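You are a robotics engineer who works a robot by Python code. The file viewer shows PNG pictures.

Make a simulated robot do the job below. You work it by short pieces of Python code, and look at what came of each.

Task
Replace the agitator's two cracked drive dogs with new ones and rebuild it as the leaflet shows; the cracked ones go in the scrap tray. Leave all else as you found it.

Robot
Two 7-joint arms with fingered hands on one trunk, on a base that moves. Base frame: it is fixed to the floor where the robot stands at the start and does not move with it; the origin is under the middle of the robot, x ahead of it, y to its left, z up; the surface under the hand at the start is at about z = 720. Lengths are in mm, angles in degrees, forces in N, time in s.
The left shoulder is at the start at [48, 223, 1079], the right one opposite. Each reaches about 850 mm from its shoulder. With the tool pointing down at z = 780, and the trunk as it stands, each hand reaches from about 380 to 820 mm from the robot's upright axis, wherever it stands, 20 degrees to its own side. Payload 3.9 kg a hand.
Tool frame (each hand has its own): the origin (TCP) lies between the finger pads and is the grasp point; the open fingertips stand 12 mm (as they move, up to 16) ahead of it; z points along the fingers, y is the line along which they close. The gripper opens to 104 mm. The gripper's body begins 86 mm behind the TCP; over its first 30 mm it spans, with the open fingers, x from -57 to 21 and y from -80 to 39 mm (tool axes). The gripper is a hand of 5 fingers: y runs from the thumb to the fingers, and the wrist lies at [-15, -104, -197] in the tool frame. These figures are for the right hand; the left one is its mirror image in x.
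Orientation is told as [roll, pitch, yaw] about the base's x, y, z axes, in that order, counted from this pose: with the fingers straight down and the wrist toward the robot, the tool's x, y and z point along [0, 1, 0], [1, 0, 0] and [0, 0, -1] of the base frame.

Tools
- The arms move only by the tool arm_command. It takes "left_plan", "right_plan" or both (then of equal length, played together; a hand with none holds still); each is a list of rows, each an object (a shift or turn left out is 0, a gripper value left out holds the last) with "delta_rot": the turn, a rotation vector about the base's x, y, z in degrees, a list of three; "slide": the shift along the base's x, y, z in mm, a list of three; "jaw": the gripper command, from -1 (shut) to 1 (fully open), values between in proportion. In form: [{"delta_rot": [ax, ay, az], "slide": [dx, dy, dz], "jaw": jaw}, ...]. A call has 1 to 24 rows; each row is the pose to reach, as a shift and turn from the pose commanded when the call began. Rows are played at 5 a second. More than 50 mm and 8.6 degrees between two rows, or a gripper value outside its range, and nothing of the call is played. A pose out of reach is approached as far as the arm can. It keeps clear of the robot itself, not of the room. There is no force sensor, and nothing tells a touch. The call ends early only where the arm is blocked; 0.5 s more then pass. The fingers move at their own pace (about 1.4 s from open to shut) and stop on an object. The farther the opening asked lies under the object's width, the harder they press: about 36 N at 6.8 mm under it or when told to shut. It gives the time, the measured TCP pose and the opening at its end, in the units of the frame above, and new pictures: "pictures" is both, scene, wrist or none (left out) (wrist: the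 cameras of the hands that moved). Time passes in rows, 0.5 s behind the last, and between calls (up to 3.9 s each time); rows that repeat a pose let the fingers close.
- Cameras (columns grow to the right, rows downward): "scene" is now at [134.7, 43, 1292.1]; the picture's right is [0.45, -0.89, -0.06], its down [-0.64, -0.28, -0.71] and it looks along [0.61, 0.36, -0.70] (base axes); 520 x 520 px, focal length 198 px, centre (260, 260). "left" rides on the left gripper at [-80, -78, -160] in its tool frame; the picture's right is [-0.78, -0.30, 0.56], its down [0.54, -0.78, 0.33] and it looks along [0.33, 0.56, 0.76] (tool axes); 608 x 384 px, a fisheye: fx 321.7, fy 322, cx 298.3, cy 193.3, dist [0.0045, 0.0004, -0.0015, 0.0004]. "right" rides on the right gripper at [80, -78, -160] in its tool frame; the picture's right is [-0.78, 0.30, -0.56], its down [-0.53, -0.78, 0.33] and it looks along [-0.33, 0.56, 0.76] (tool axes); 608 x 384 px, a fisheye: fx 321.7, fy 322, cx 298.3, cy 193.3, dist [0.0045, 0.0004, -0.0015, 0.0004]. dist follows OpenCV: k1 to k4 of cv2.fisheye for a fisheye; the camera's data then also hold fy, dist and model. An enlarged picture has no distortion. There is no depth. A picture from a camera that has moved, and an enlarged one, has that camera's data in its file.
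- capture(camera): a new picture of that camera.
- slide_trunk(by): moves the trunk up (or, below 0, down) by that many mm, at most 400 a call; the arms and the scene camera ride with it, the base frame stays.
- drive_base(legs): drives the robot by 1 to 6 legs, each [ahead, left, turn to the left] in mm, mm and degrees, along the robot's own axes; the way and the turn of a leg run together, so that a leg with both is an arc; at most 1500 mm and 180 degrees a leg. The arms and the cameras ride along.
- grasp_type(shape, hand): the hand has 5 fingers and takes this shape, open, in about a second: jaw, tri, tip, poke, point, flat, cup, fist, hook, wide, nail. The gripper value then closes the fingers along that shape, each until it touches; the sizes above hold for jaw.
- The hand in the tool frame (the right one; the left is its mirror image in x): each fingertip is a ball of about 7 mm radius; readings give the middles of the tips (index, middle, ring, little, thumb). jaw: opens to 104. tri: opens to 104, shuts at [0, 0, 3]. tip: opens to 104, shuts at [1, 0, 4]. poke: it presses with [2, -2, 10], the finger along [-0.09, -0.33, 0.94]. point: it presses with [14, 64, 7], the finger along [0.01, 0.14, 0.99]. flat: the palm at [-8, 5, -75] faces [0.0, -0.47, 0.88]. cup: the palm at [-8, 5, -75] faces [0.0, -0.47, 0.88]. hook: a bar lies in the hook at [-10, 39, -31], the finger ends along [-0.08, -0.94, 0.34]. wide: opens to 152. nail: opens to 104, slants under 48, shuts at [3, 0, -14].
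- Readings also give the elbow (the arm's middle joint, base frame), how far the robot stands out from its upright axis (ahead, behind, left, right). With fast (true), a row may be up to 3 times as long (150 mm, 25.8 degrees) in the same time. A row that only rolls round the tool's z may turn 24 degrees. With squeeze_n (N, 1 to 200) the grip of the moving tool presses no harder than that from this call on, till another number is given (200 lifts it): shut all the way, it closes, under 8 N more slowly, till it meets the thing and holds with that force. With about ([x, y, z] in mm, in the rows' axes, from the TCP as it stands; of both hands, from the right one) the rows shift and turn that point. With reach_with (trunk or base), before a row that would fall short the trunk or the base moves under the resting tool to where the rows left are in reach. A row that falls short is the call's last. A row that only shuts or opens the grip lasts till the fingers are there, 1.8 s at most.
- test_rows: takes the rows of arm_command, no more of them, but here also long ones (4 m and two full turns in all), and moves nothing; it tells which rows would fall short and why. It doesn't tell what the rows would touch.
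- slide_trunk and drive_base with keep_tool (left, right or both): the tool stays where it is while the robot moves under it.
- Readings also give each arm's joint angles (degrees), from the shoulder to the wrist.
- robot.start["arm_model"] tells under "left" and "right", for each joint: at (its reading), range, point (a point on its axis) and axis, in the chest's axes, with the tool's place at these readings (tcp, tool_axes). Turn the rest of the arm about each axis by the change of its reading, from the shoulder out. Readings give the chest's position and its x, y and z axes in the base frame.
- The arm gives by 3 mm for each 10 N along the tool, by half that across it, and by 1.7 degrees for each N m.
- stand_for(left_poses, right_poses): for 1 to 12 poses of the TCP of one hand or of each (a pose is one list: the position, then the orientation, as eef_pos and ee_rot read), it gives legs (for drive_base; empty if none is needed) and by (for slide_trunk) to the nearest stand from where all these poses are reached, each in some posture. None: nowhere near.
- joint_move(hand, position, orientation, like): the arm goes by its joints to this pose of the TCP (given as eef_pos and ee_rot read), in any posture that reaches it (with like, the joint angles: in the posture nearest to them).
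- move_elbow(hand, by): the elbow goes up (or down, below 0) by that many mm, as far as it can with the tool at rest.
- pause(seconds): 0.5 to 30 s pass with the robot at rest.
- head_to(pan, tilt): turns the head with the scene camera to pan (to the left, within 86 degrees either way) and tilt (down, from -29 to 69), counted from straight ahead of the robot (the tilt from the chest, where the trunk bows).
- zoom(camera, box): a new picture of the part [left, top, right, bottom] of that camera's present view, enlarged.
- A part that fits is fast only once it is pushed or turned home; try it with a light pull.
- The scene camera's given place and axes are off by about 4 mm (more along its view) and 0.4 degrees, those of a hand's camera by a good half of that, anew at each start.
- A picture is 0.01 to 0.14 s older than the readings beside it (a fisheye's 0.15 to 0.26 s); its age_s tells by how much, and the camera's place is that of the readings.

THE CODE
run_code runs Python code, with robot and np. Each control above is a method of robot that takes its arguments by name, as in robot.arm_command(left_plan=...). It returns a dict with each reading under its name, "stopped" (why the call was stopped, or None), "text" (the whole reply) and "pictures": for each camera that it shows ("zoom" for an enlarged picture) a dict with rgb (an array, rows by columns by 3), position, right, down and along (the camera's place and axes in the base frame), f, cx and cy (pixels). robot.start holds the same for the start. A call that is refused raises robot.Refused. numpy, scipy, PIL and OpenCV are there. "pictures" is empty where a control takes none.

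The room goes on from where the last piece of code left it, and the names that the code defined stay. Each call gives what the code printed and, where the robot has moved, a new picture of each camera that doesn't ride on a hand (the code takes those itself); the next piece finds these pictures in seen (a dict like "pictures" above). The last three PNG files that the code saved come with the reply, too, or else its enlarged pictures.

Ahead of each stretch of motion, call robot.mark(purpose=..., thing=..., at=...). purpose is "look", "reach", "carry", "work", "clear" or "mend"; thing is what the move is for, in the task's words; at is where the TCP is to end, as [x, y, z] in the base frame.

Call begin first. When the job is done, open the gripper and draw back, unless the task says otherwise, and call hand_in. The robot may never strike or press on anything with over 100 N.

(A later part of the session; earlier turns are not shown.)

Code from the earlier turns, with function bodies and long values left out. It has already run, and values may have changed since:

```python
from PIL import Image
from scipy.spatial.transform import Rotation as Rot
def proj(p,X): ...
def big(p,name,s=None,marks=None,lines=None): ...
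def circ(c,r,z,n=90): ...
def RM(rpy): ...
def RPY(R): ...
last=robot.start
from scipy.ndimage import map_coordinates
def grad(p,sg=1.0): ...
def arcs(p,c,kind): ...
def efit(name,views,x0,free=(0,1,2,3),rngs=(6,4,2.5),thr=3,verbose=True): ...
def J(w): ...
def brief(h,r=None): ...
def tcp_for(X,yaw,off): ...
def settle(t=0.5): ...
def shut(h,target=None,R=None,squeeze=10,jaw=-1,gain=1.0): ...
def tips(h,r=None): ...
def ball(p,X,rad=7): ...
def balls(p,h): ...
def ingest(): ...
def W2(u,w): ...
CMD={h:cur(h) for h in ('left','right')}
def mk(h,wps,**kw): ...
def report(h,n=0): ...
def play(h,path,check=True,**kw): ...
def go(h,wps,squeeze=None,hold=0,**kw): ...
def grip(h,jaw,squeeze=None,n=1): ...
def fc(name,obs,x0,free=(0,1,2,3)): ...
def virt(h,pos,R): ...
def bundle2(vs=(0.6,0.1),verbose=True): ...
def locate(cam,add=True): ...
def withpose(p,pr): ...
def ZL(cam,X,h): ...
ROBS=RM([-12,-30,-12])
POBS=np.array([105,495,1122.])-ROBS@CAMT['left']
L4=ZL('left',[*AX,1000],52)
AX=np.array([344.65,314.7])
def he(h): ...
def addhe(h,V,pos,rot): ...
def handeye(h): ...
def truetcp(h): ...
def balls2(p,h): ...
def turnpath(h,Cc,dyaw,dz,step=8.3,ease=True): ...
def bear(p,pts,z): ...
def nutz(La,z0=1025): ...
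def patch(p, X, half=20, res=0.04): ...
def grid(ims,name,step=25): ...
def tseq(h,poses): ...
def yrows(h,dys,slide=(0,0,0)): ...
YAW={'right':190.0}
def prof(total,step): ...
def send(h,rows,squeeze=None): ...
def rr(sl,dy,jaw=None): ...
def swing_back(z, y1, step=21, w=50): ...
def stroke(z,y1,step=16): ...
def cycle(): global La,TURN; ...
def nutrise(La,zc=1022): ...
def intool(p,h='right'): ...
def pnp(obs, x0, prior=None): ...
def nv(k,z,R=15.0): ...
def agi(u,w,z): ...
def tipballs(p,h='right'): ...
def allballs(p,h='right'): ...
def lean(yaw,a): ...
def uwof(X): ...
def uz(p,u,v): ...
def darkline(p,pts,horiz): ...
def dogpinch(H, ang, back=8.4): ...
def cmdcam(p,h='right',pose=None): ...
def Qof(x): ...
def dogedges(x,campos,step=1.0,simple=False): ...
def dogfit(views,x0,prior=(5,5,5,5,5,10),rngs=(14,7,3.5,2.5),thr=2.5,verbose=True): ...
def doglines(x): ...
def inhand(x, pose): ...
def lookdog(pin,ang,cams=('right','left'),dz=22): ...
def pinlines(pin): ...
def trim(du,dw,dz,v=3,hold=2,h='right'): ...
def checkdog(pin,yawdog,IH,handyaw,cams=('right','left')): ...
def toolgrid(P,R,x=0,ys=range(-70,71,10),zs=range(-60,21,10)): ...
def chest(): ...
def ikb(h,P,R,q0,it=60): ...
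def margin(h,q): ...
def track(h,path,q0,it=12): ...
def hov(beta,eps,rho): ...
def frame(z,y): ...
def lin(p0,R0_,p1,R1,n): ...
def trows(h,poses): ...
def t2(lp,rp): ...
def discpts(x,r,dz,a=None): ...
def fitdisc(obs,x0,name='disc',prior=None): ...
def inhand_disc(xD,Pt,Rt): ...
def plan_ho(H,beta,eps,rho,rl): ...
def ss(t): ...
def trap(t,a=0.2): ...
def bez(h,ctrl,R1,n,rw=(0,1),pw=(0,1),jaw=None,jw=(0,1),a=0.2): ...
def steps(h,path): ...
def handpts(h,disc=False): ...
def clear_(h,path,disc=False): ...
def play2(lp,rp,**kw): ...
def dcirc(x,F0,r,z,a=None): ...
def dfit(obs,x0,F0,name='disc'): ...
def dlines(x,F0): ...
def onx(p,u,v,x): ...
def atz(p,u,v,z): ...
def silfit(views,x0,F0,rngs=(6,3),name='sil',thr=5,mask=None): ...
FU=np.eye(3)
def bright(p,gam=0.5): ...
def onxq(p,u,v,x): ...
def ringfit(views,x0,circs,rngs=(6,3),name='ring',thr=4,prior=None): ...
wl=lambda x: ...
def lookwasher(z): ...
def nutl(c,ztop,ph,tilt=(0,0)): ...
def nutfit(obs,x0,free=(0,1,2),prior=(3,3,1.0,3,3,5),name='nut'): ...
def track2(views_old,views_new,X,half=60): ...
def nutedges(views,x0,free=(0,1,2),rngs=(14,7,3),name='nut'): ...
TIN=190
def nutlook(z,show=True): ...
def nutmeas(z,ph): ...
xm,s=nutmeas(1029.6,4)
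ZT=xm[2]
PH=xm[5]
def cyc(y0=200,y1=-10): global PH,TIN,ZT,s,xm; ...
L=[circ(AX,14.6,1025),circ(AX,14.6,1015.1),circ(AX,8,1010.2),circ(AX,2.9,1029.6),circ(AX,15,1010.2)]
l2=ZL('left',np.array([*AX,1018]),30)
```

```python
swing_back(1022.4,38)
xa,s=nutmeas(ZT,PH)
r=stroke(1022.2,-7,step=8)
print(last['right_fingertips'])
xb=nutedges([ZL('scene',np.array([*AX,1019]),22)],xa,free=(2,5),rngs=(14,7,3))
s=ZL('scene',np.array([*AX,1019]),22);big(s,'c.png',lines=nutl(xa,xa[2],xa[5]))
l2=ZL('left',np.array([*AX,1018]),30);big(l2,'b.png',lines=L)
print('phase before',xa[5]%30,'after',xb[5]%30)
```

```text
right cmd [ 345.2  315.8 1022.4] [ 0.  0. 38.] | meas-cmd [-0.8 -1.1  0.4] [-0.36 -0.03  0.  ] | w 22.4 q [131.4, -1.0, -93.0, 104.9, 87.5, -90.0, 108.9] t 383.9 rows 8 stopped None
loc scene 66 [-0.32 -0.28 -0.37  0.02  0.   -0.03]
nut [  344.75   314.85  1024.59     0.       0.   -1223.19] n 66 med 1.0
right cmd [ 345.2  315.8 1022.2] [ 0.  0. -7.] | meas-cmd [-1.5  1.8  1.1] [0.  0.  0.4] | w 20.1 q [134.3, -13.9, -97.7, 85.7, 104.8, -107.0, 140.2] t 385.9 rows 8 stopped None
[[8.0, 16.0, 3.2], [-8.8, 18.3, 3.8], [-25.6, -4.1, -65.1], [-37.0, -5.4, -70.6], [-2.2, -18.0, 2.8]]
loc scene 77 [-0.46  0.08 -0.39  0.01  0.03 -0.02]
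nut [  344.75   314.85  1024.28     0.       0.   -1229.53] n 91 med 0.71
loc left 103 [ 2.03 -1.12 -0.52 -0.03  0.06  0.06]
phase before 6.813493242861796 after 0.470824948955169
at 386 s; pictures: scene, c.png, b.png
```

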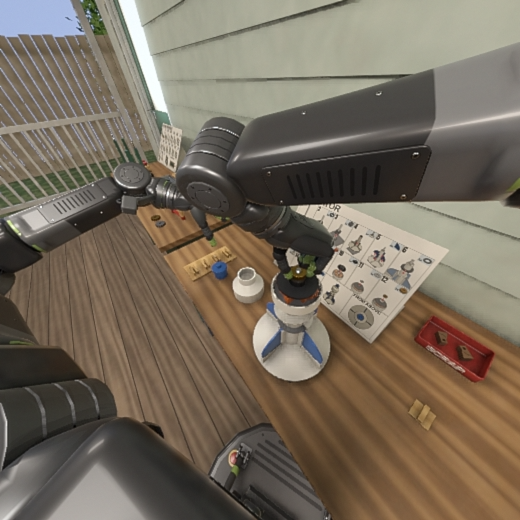

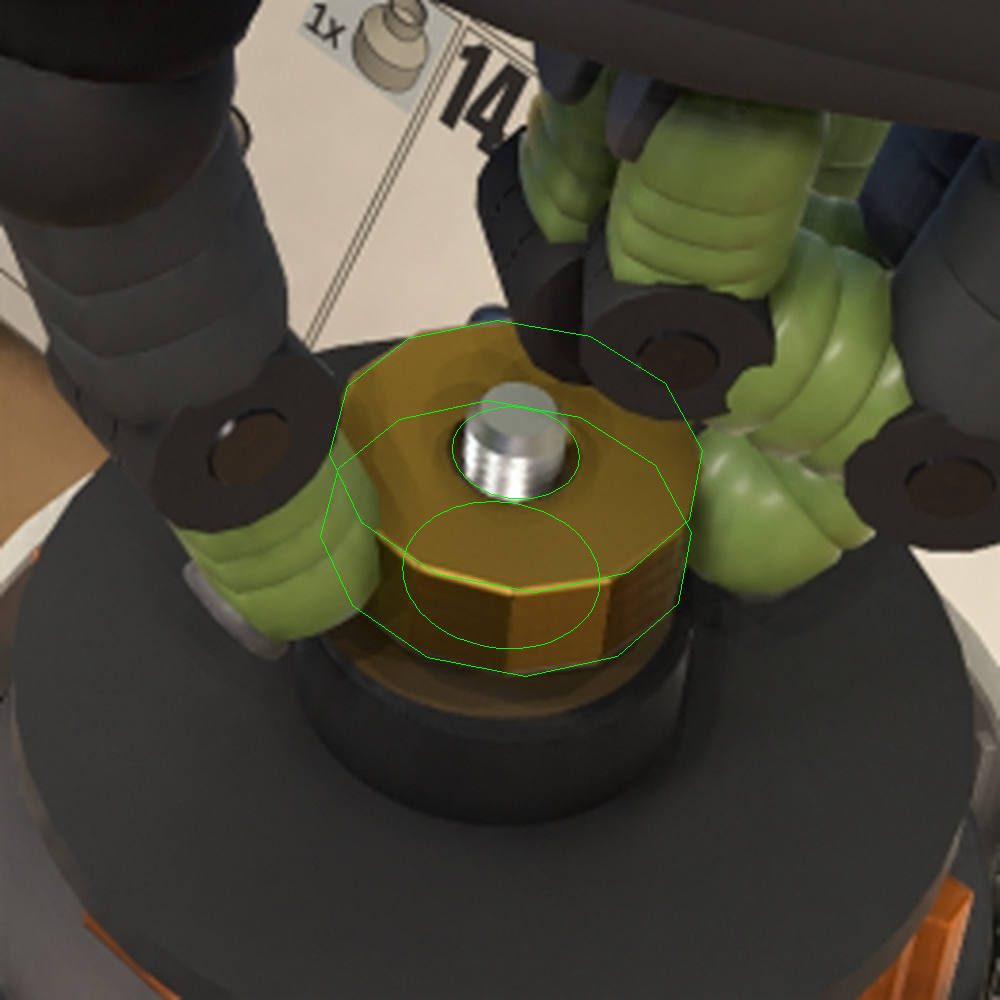

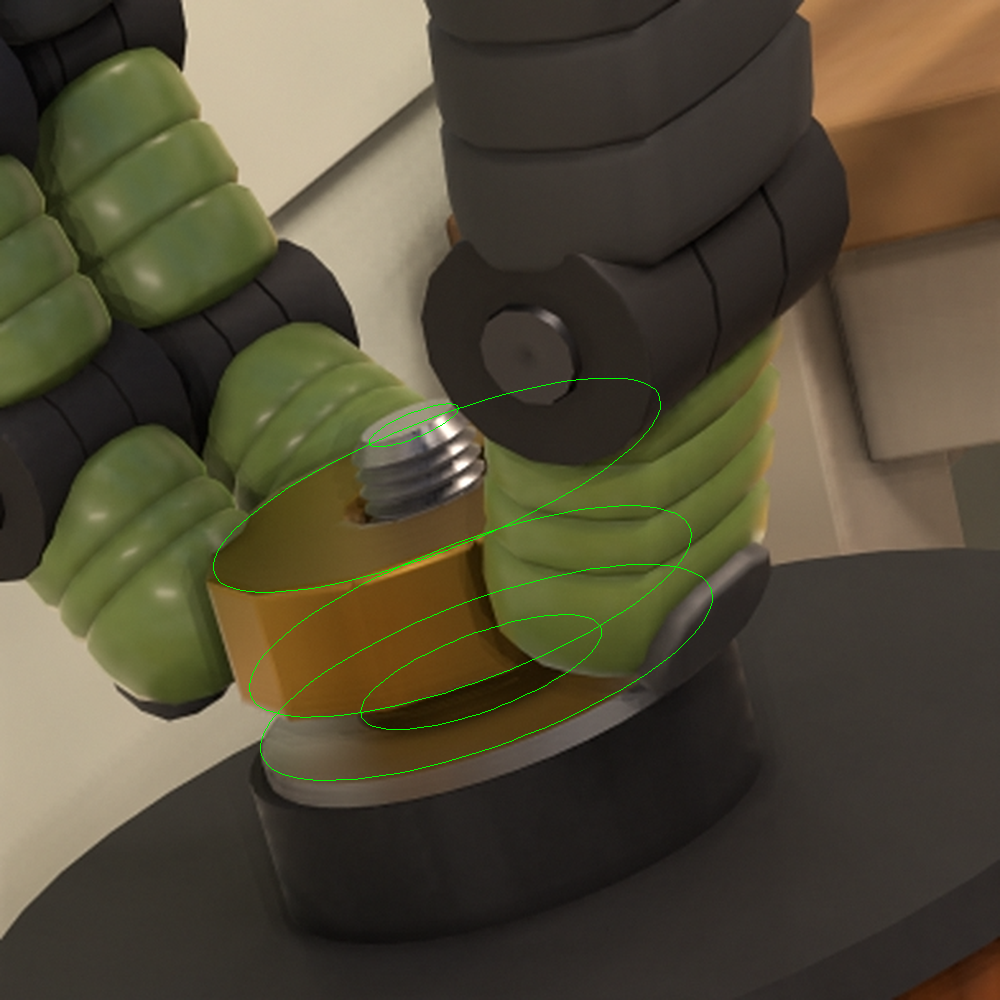

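```python
def relz(p,ph,show=None):
    h=efit('hub base',[(p,[(-70,70)])],[*AX,997.2,16],free=(0,1,2),rngs=(8,4,2.5),verbose=False)
    x=nutedges([p],np.r_[344.9,315,1025,0,0,ph],free=(2,5),rngs=(10,5,3),name=' nut')
    w=efit('washer bottom',[(p,[(-60,60)])],[344.9,315,1008.2,15],free=(2,),rngs=(6,4,2.5),verbose=False)
    d=efit('disc top',[(p,[(120,240)])],[*AX,997.2,40],free=(2,),rngs=(6,4,2.5),verbose=False)
    print('nut',x[2].round(3),'washer',w[2].round(3),'diff',(x[2]-w[2]).round(3),'disc',d[2].round(3))
    return x
print(L4['position'],l2['position'],L4['rgb'].shape)
x4=relz(L4,17);x5=relz(l2,0.5)
big(L4,'a.png',lines=nutl(x4,x4[2],x4[5])+L[3:]);big(l2,'b.png',lines=nutl(x5,x5[2],x5[5])+L[3:])
pa=patch(L4,np.array([*AX,1018.]),18,0.036);pb=patch(l2,np.array([*AX,1018.]),18,0.036)
Image.fromarray(np.hstack([pa[:,:560],pb[:,:560]])).save('c.png')
```

```text
[ 109.07  492.75 1124.57] [ 109.59  493.34 1122.85] (608, 608, 3)
 nut [ 344.9   315.   1024.93    0.      0.     18.66] n 121 med 0.98
nut 1024.927 washer 1008.238 diff 16.69 disc 997.255
 nut [ 344.9   315.   1025.01    0.      0.      1.05] n 77 med 0.27
nut 1025.013 washer 1007.997 diff 17.016 disc 997.271
at 386 s; pictures: a.png, b.png, c.png
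```

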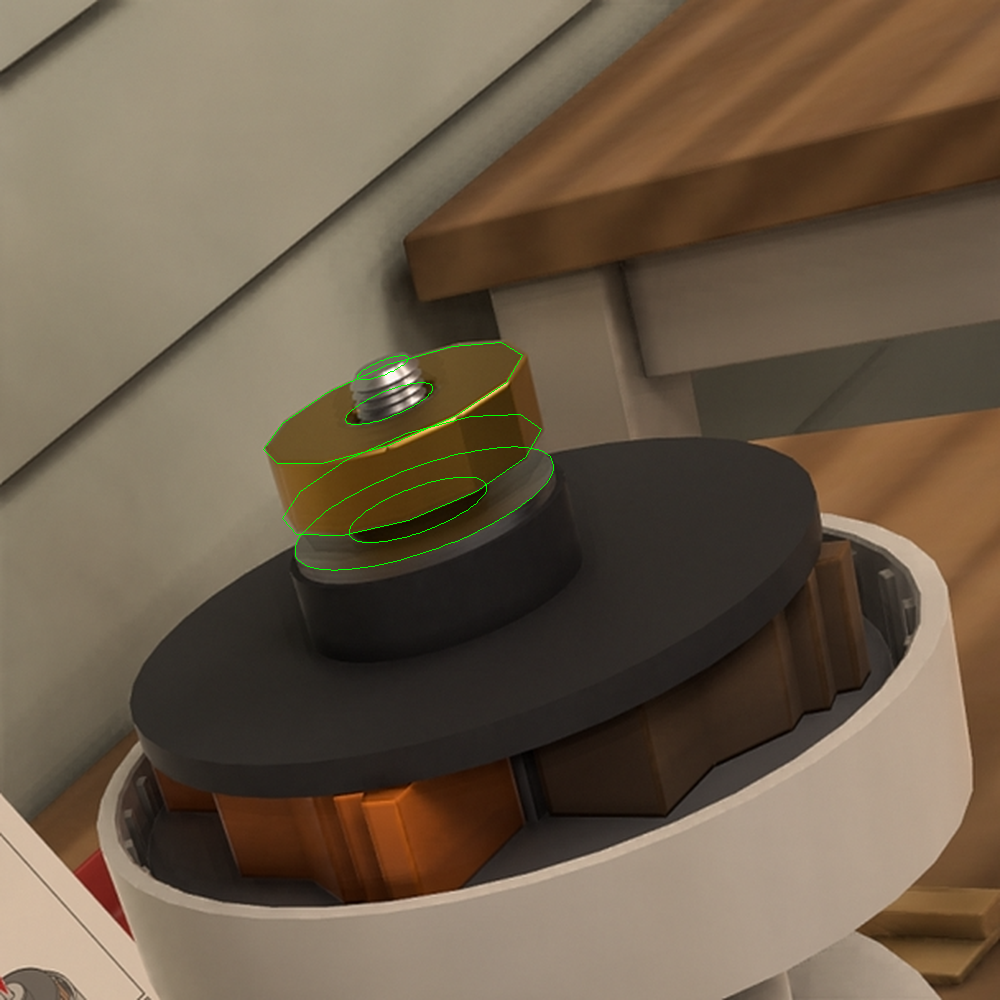

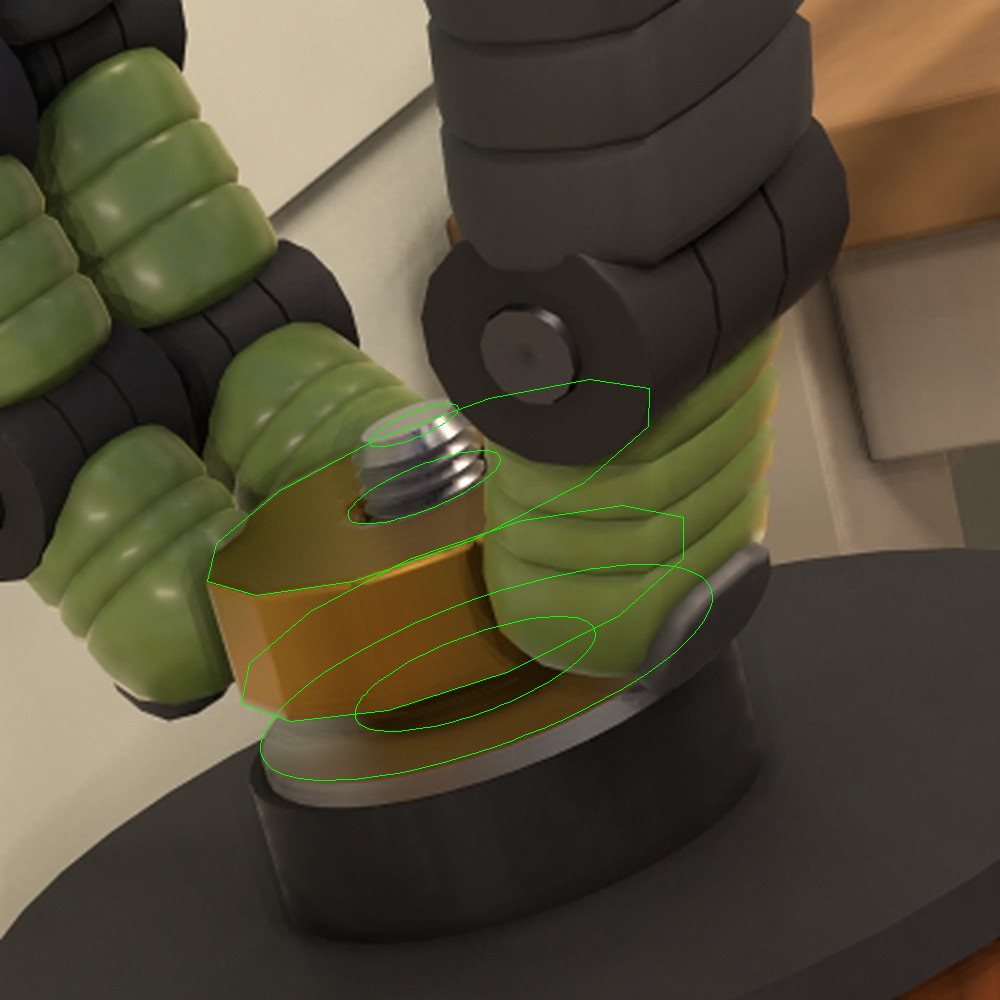

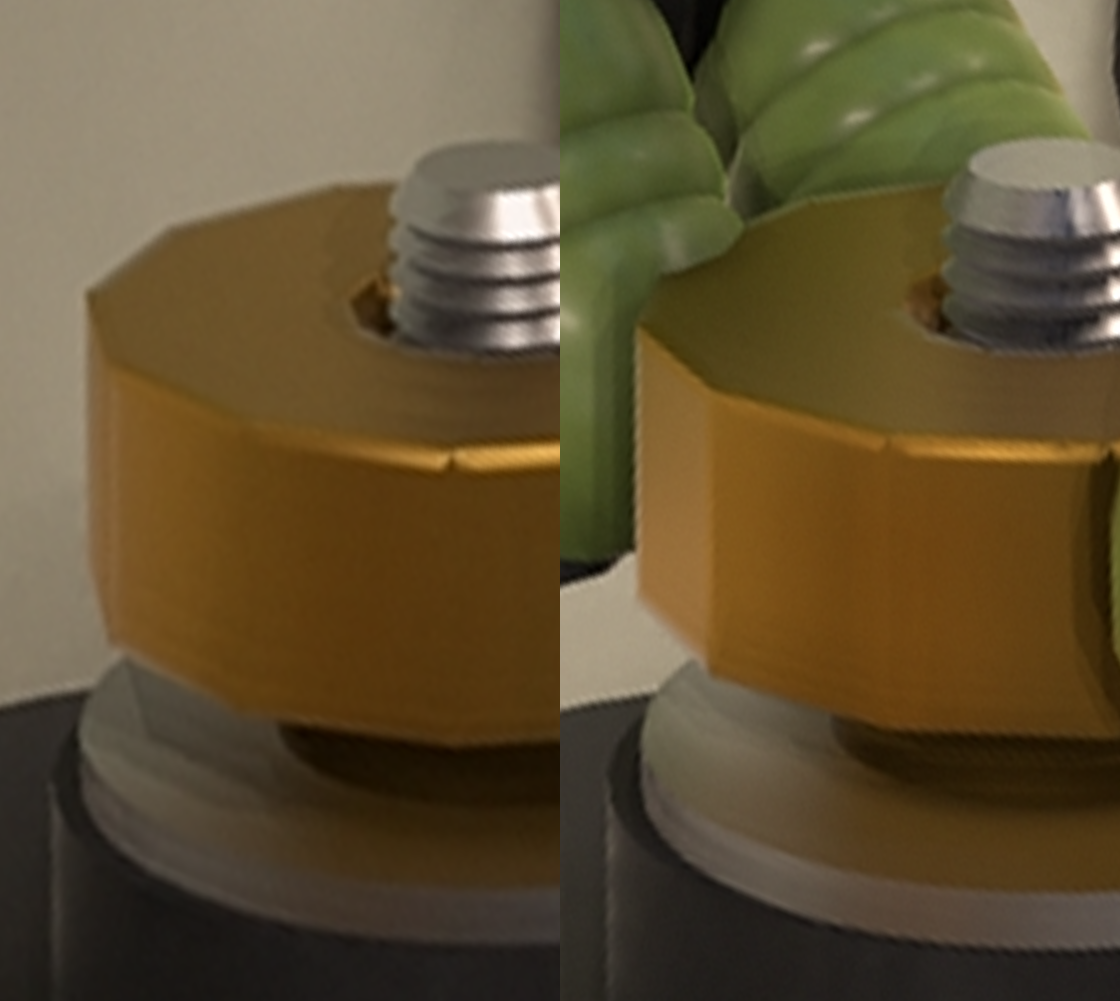

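```python
send('right',[rr([0,0,0],a) for a in (-4,-9,-13,-13,-13)],25);YAW['right']=-20
print(last['right_fingertips'])
s=ZL('scene',np.array([*AX,1019]),22)
xc=nutedges([s],xb,free=(2,5),rngs=(14,7,3));print('phase',xb[5]%30,'->',xc[5]%30)
l2=ZL('left',np.array([*AX,1018]),30);x6=relz(l2,xc[5]%30)
big(s,'c.png',lines=nutl(xb,xb[2],xb[5]))
```

```text
right cmd [ 345.2  315.8 1022.2] [  0.   0. -20.] | meas-cmd [-1.8  1.7  0.5] [-0.13 -0.06  0.3 ] | w 18.4 q [133.6, -16.9, -99.0, 79.1, 110.2, -111.6, 148.7] t 387.1 rows 5 stopped None
[[9.8, 15.6, 4.4], [-10.6, 17.3, 2.7], [-25.6, -4.1, -65.1], [-37.0, -5.4, -70.6], [-2.1, -17.1, 1.5]]
loc scene 82 [-0.45  0.16 -0.49  0.01  0.03 -0.02]
nut [  344.75   314.85  1024.18     0.       0.   -1231.43] n 68 med 1.03
phase 0.470824948955169 -> 28.570907183626332
loc left 103 [ 1.88 -0.94 -0.68  0.    0.03  0.04]
 nut [ 344.9   315.   1024.89    0.      0.     22.62] n 68 med 0.61
nut 1024.892 washer 1007.896 diff 16.996 disc 997.177
at 387 s; pictures: scene, c.png
```

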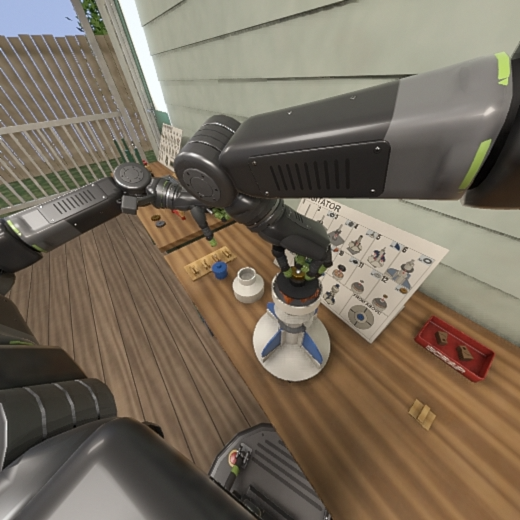

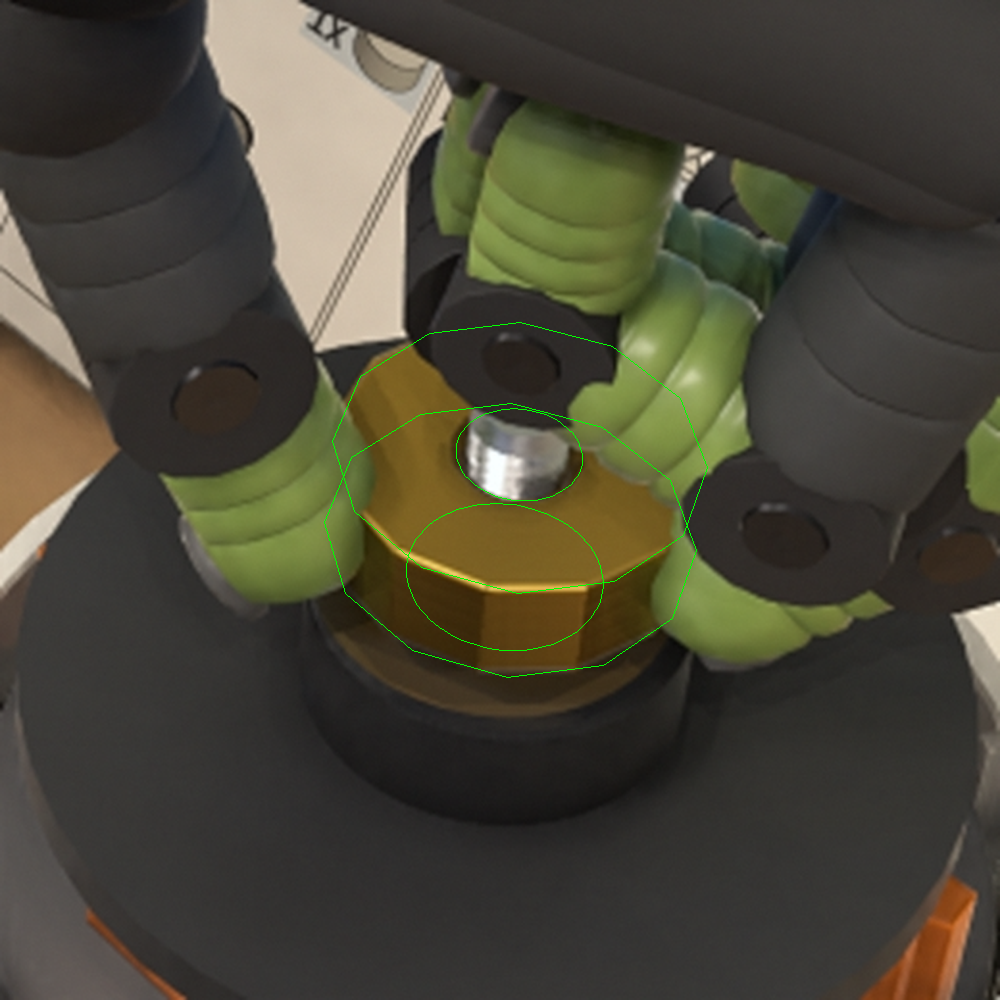

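```python
def phase(ph):
    s=ZL('scene',np.array([*AX,1019]),22);best=None
    # angle of the bright near corners: try all phases, keep the best edge fit
    l2=ZL('left',np.array([*AX,1018]),30)
    G=[grad(s)];sc=[]
    for d in np.arange(0,30,1.0):
        x=np.r_[344.75,314.85,1024.3,0,0,d];v=0
        b=np.degrees(np.arctan2(*(s['position']-x[:3])[1::-1]))
        for k in range(12):
            dv=(d+30*k-b+180)%360-180
            if abs(dv)<45:
                a=np.radians(d+30*k+np.array([-2.,2.]));zz=np.linspace(-2,-8.5,8)
                P=np.array([[dcirc(x[:5],FU,14.85,z,a[i:i+1])[0] for z in zz] for i in (0,1)])
                I=[np.array([map_coordinates(s['rgb'][...,c].astype(float),proj(s,P[i])[:,::-1].T-.5,order=1) for c in range(3)]).mean(1) for i in (0,1)]
                v+=min(np.linalg.norm(I[0]-I[1]),25)
        sc.append(v)
    sc=np.array(sc);k=np.convolve(np.r_[sc[-2:],sc,sc[:2]],np.ones(5)/5,'valid').argmax()
    x=nutedges([s],np.r_[344.75,314.85,1024.3,0,0,k],free=(2,5),rngs=(4,2.5),name=' scene');return x,s,l2
x0_,s,l2=phase(22);ph=x0_[5];print('start',ph)
y0=ph+15+30*round((50-ph-15)/30)
swing_back(1022.3,y0);y=y0
x_,s,l2=phase(ph);print('after regrip',x_[5]);ph=x_[5]
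ims=[s]
while y>-5:
    send('right',[rr([0,0,-0.05],a) for a in (-5,-13,-20,-20)],25);y-=20;YAW['right']=y
    x_,s,l2=phase(ph);d=(ph-x_[5]+4)%30-4;ph=x_[5];ims.append(s)
    print('yaw',round(y),'nut followed',round(d,1),'z',x_[2].round(2),last['right_fingertips'][4])
    if d<5: break
Image.fromarray(np.hstack([np.array(Image.fromarray(p['rgb']).resize((500,500))) for p in ims])).save('c.png')
```

```text
scene [ 344.75  314.85 1024.21    0.      0.     21.28] n 64 med 0.64
start 21.282098129072516
right cmd [ 345.2  315.8 1022.3] [ 0.    0.   36.28] | meas-cmd [-1.1  0.5  0.1] [-0.12  0.16  0.12] | w 20.5 q [132.0, -1.3, -93.3, 104.3, 88.1, -90.2, 110.0] t 391.9 rows 8 stopped None
loc scene 66 [-0.2  -0.11 -0.38  0.01  0.01 -0.02]
loc left 103 [ 1.95 -1.17 -0.53 -0.02  0.04  0.06]
 scene [ 344.75  314.85 1024.22    0.      0.     24.5 ] n 63 med 0.84
after regrip 24.499684269862875
right cmd [ 345.2   315.8  1022.25] [ 0.    0.   16.28] | meas-cmd [-0.8   3.3   1.25] [-0.03  0.1   0.62] | w 18.2 q [133.6, -7.5, -95.4, 96.8, 95.0, -98.0, 124.5] t 393.0 rows 4 stopped None
loc scene 68 [-0.59 -0.03 -0.57  0.02  0.04 -0.03]
loc left 104 [ 1.34 -1.01 -0.27  0.03 -0.03  0.07]
 scene [ 344.75  314.85 1024.31    0.      0.     16.34] n 74 med 0.59
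yaw 16 nut followed 8.2 z 1024.31 [-4.1, -20.1, 2.2]
right cmd [ 345.2  315.8 1022.2] [ 0.    0.   -3.72] | meas-cmd [1.4 1.5 1.1] [0.21 0.09 0.72] | w 18.2 q [133.6, -12.8, -97.2, 87.7, 102.5, -105.8, 138.1] t 394.2 rows 4 stopped None
loc scene 75 [-0.39 -0.   -0.45  0.01  0.02 -0.02]
loc left 103 [ 1.53 -1.16 -0.63 -0.    0.01  0.06]
 scene [ 344.75  314.85 1024.02    0.      0.     23.04] n 81 med 0.56
yaw -4 nut followed 23.3 z 1024.02 [-1.9, -19.6, 1.3]
right cmd [ 345.2   315.8  1022.15] [  0.     0.   -23.72] | meas-cmd [ 0.9   0.3  -0.15] [ 0.1  -0.26  0.72] | w 17.0 q [132.4, -17.3, -99.2, 77.6, 110.6, -112.8, 151.4] t 395.2 rows 4 stopped None
loc scene 80 [-0.42  0.09 -0.34  0.01  0.04 -0.01]
loc left 103 [ 1.31 -1.44 -0.67  0.03 -0.02  0.06]
 scene [ 344.75  314.85 1024.12    0.      0.     31.2 ] n 60 med 0.84
yaw -24 nut followed 21.8 z 1024.12 [-1.9, -19.6, 1.3]
at 395 s; pictures: scene, c.png
```

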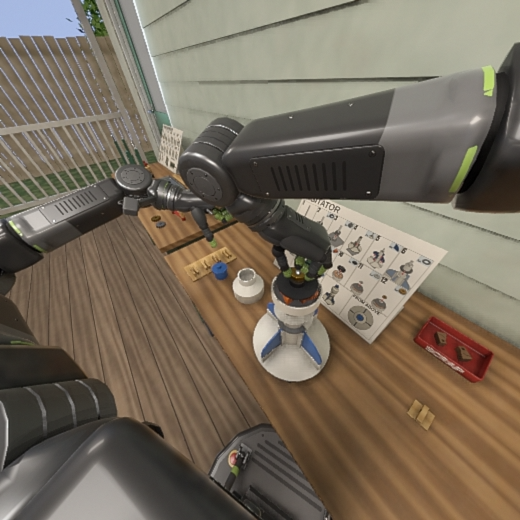

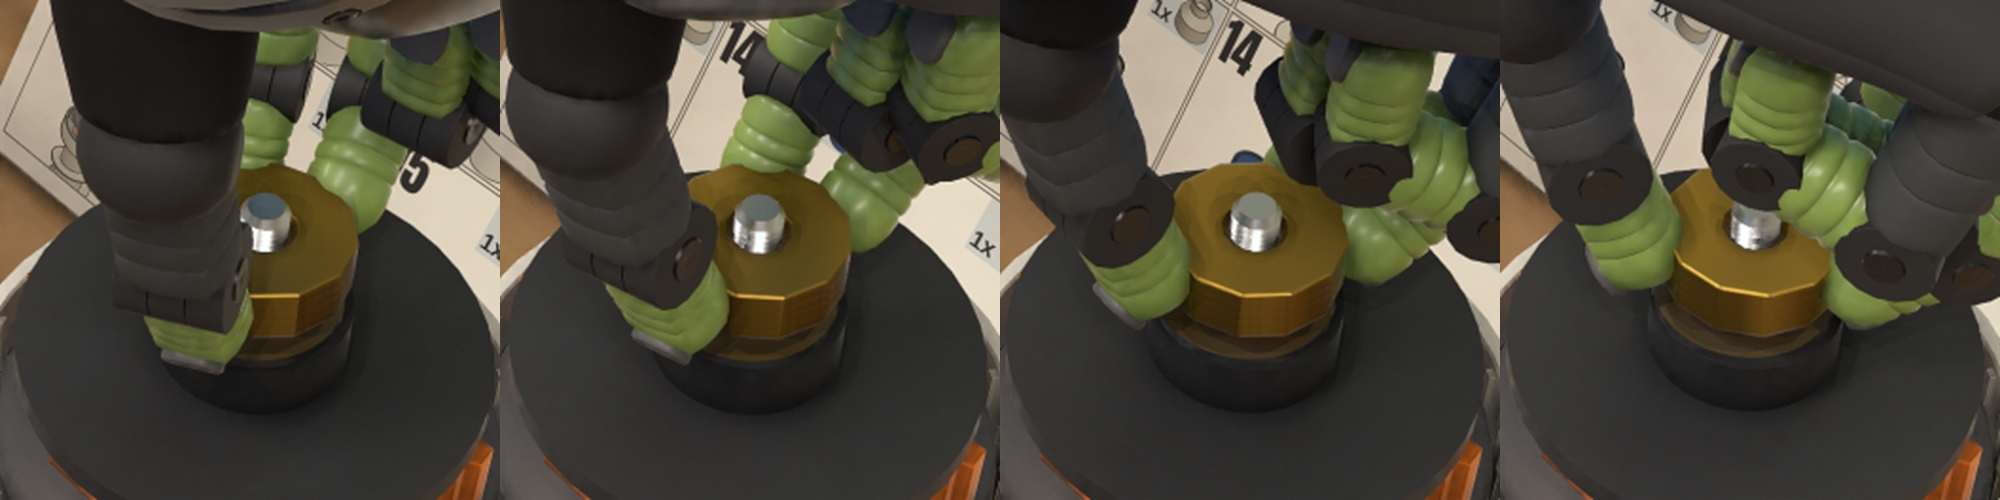

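```python
l3=ZL('left',np.array([*AX,1018]),30);x7=relz(l3,x_[5]%30)
pc=patch(l3,np.array([*AX,1018.]),18,0.036)
Image.fromarray(np.hstack([pa[:,:560],pb[:,:560],pc[:,:560]])).save('c.png')
big(l3,'b.png',lines=L[3:])
print(last['text'][:900])
```

```text
nut [ 344.9   315.   1024.83    0.      0.      7.87] n 55 med 0.57
nut 1024.827 washer 1007.826 diff 17.001 disc 997.104
clock: 395.2
left_eef_pos: [265.7, 508.2, 1010.0]
left_ee_rot: [-12.0, -29.9, -12.0]
left_gripper_width: 92.8
left_shape: tip
left_fingertips: [[-0.4, 56.0, 2.8], [9.9, -2.5, -46.6], [25.0, -7.2, -56.2], [35.4, -8.1, -61.8], [-0.1, -56.7, 1.5]]
left_joint angles: [-59.1, 94.4, 71.5, 102.1, 150.5, -53.9, -54.5]
left_elbow: [-164.9, 446.7, 1098.2]
right_eef_pos: [346.1, 316.1, 1022.0]
right_ee_rot: [0.2, -0.2, -23.0]
right_gripper_width: 17.0
right_shape: tri
right_fingertips: [[10.3, 12.9, 3.7], [-10.5, 16.2, 3.4], [-25.3, -4.0, -65.9], [-36.8, -5.7, -69.8], [-1.9, -19.6, 1.3]]
right_joint angles: [132.4, -17.3, -99.2, 77.6, 110.6, -112.8, 151.4]
right_elbow: [424.3, 99.4, 1260.4]
right joints allow a turn about the tool's z of: [0.0, -270.0]
trunk travel left (down, up): [-207.0, 185.0]
robot x, y, heading: [136.4, -17.8, 41.4]
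stands out: [503.0, 412.0, 612.0, 288.0]
chest position: [13
at 395 s; pictures: c.png, b.png
```

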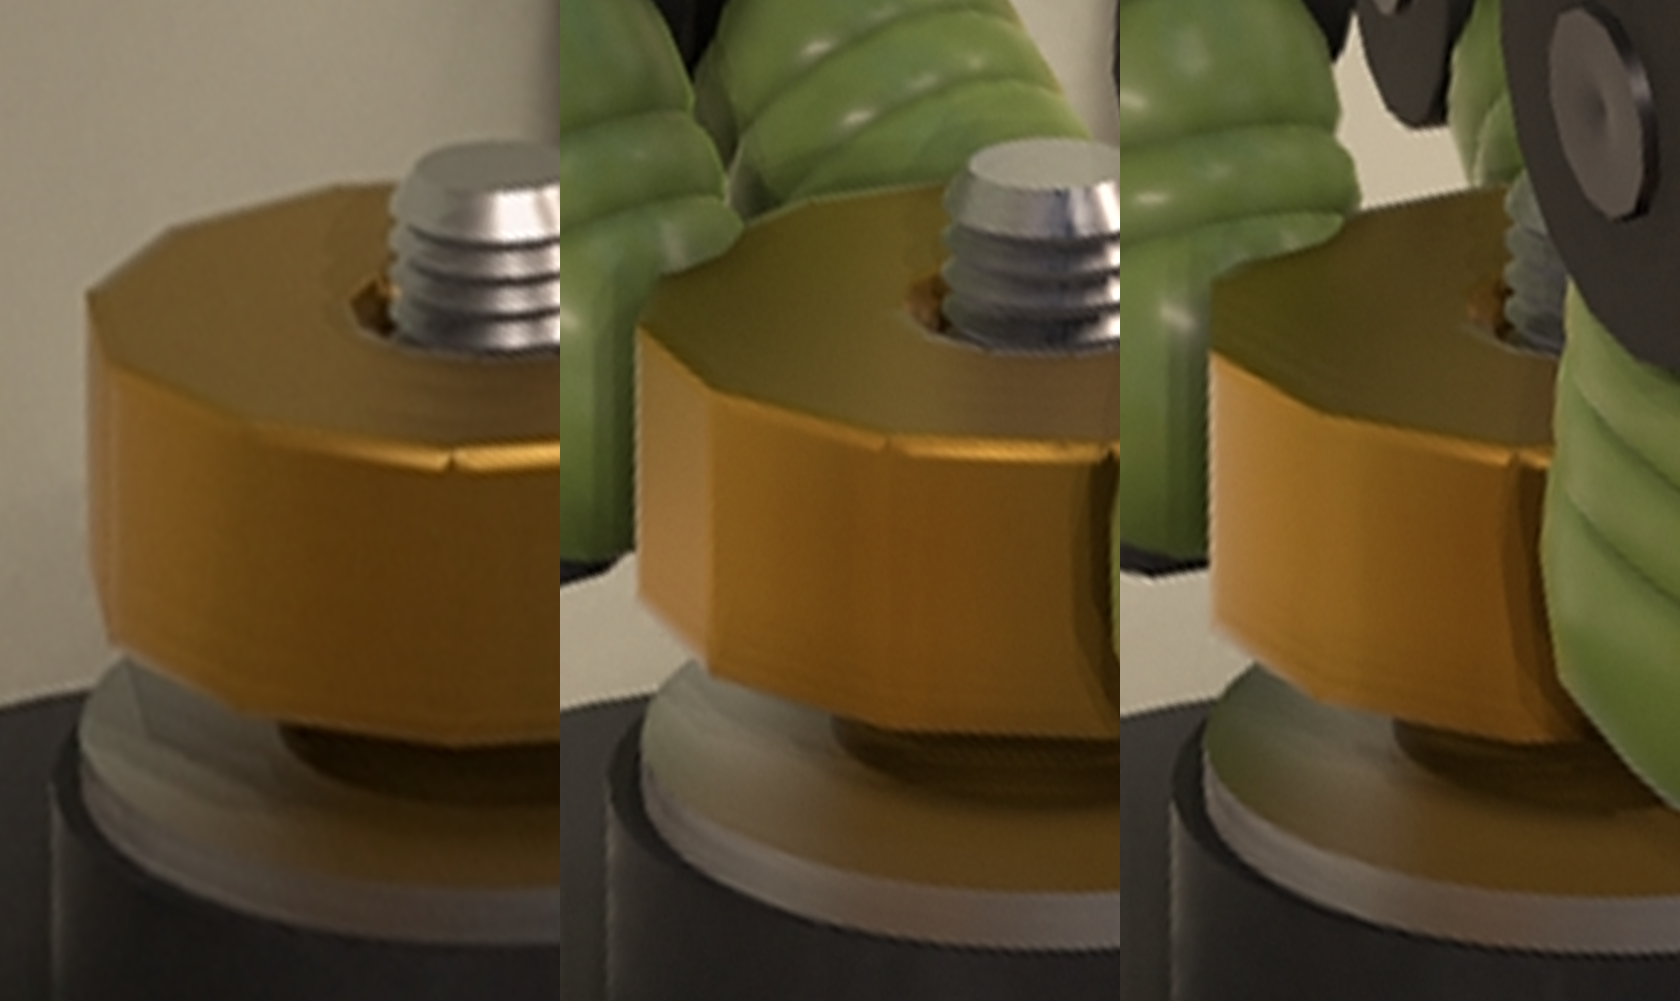

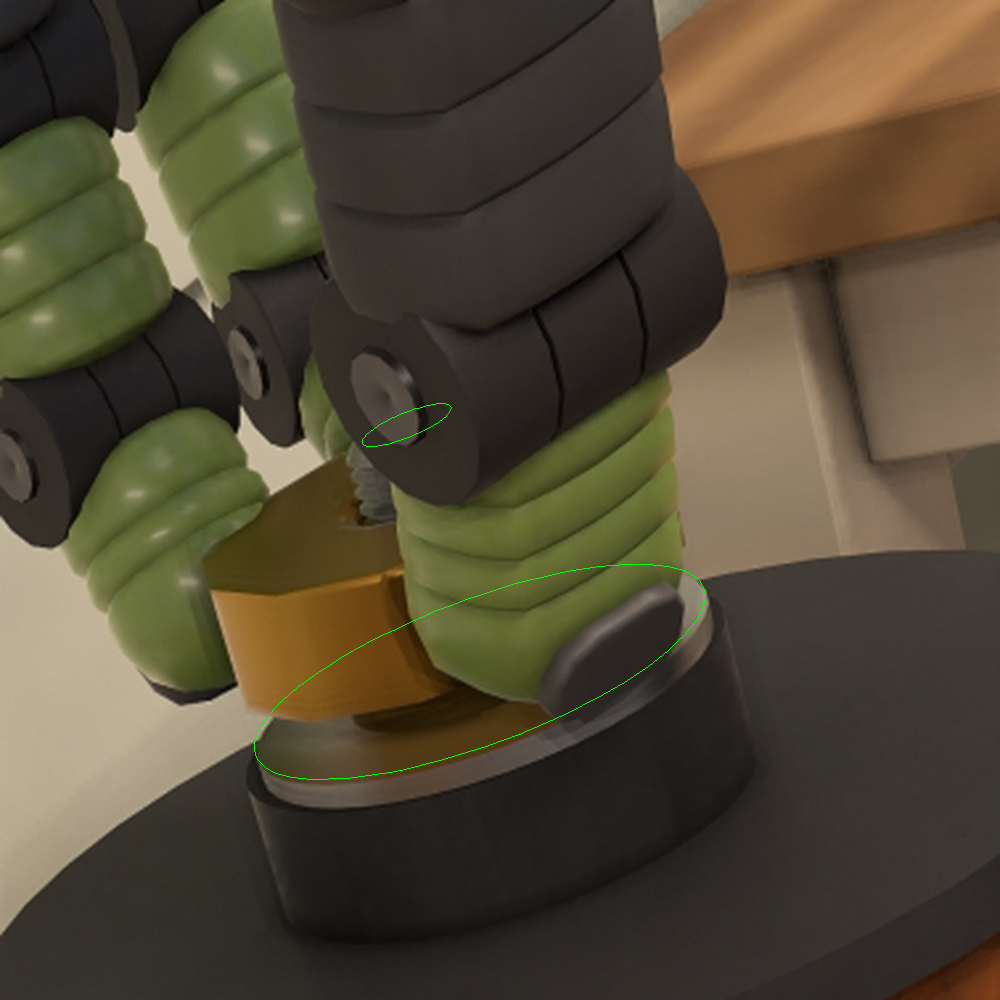

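```python
p=CMD['right'][0].copy();R_=CMD['right'][1]
robot.mark(purpose='clear',thing='brass nut',at=[float(p[0]),float(p[1]),1062.0])
play('right',[(p,R_,J(52))]*3+[(p+[0,0,dz],Rot.from_euler('z',a,degrees=True).as_matrix()@R_,J(52)) for dz,a in ((4,0),(12,3),(23,9),(33,16),(39,22),(40,24))])
l4=ZL('left',np.array([*AX,1022]),51);l5=ZL('left',np.array([*AX,1018]),30)
x_,s,_=phase(0);x8=relz(l4,x_[5]%30);x8=relz(l5,x_[5]%30)
pd=patch(l4,np.array([*AX,1018.]),18,0.036)
Image.fromarray(np.hstack([pa,pd])).save('c.png')
big(l4,'b.png',lines=L[3:])
def prof_(im,x0,x1): return im[:,x0:x1].astype(float).mean((1,2))
from scipy.signal import correlate
def shift(a,b,y0,y1):
    a=np.gradient(a)[y0:y1];best=[(np.dot(a,np.gradient(b)[y0+k:y1+k]),k) for k in range(-15,16)];return max(best)[1]*0.036
for name,(x0,x1,y0,y1) in {'stud top':(470,530,125,165),'bore near edge':(470,530,340,380),'washer bottom':(450,550,920,975),'disc far edge':(5,40,680,730)}.items():
    print(name,'lower by',shift(prof_(pa,x0,x1),prof_(pd,x0,x1),y0,y1))
```

```text
right cmd [ 345.2   315.8  1062.15] [0.   0.   0.28] | meas-cmd [-0.8  -1.1   1.05] [-0.    0.3   0.32] | w 52.5 q [135.5, -11.2, -92.9, 86.0, 102.0, -109.0, 131.9] t 398.5 rows 9 stopped None
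loc left 103 [ 1.94 -1.11 -0.52  0.01  0.05  0.06]
loc scene 87 [-0.18 -0.09 -0.34  0.01  0.   -0.02]
 scene [ 344.75  314.85 1024.36    0.      0.     30.18] n 74 med 0.97
 nut [ 344.9   315.   1024.85    0.      0.      9.52] n 106 med 0.64
nut 1024.855 washer 1007.864 diff 16.991 disc 997.18
 nut [ 344.9   315.   1024.86    0.      0.      1.07] n 88 med 0.89
nut 1024.865 washer 1007.865 diff 16.999 disc 997.181
stud top lower by -0.036
bore near edge lower by -0.072
washer bottom lower by 0.288
disc far edge lower by 0.21599999999999997
at 399 s; pictures: scene, b.png
```

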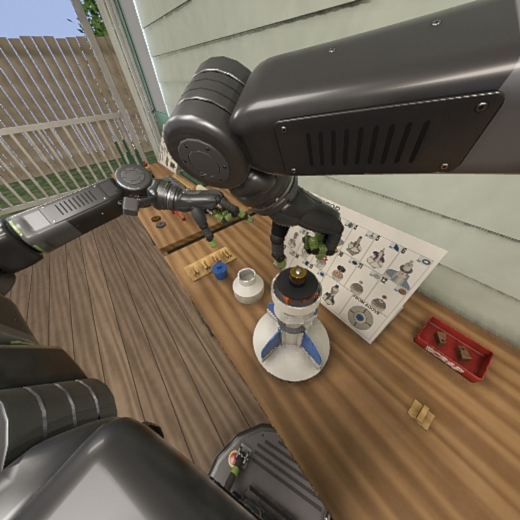

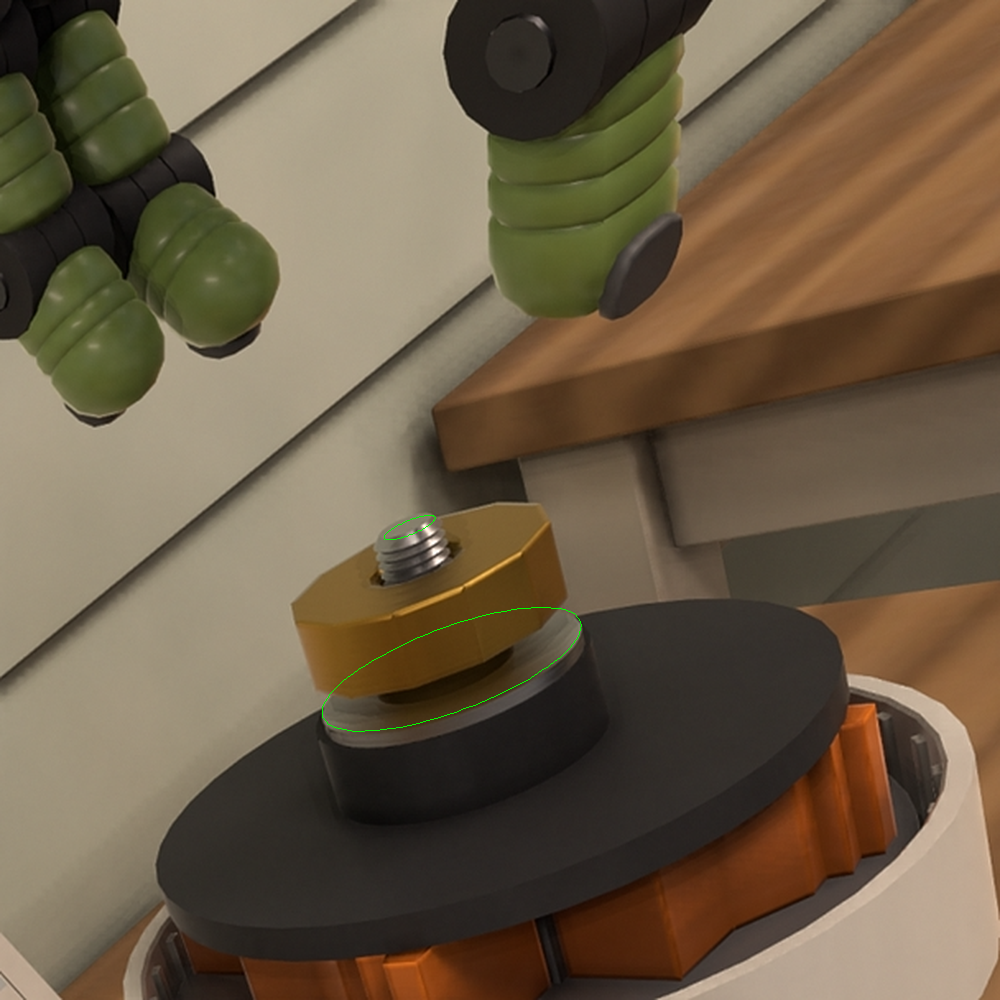

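```python
ROBSm=ROBS if np.shape(ROBS)==(3,3) else RM(ROBS)
def mirror(bm):
    e=np.array([np.cos(np.radians(bm)),np.sin(np.radians(bm)),0]);n=np.cross([0,0,1.],e);M=np.eye(3)-2*np.outer(n,n)
    A3=np.array([*AX,0]);return A3+M@(np.array(POBS)-A3),M@ROBSm@np.diag([-1,1,1.])
for bm in (222,230):
    P_,R_=mirror(bm);t_,Rm_=handeye('right')
    path=bez('right',[[470,260,1110],P_],R_,16)
    print(bm,P_,RPY(R_),'cam',P_+R_@t_,steps('right',path),clear_('right',path),t2(None,[(p,R) for p,R,j in path]))
Xc=np.array([295.6,535.6,770]);sc_=ZL('scene',Xc,30);lc_=ZL('left',Xc,100)
def coverl(c,zb): return [circ(c,53.6,zb),circ(c,53.6,zb+40.3),circ(c,29.7,zb+64.6),circ(c,29.7,zb+90.6),circ(c,27.2,zb+90.6)]
big(sc_,'a.png',lines=coverl(Xc,721));big(lc_,'b.png',lines=coverl(Xc,721))
Xu=np.array([217,655,750.]);su=ZL('scene',Xu,22);big(su,'c.png',lines=[circ(Xu,26,721),circ(Xu,29.1,721+34.85),circ(Xu,29.1,721+43.3),circ(Xu,9.5,721+56.5)])
```

```text
222 [ 527.54  215.49 1011.06] [ 12. -30.  96.] cam [ 498.47   56.7  1122.63] (np.float64(18.2), np.float64(8.0)) {'agi': (39, 2, (0, -59, 3)), 'leaf': (126, 15, (-45, 25, -55)), 'table': (249, 15, (0, -59, 3))} every row is in reach
230 [ 547.8   269.75 1011.06] [ 12. -30. 112.] cam [ 563.63  109.1  1122.63] (np.float64(18.3), np.float64(9.2)) {'agi': (39, 2, (0, -59, 3)), 'leaf': (97, 15, (-45, 25, -55)), 'table': (249, 15, (0, -59, 3))} every row is in reach
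at 399 s; pictures: scene, a.png, b.png, c.png
```

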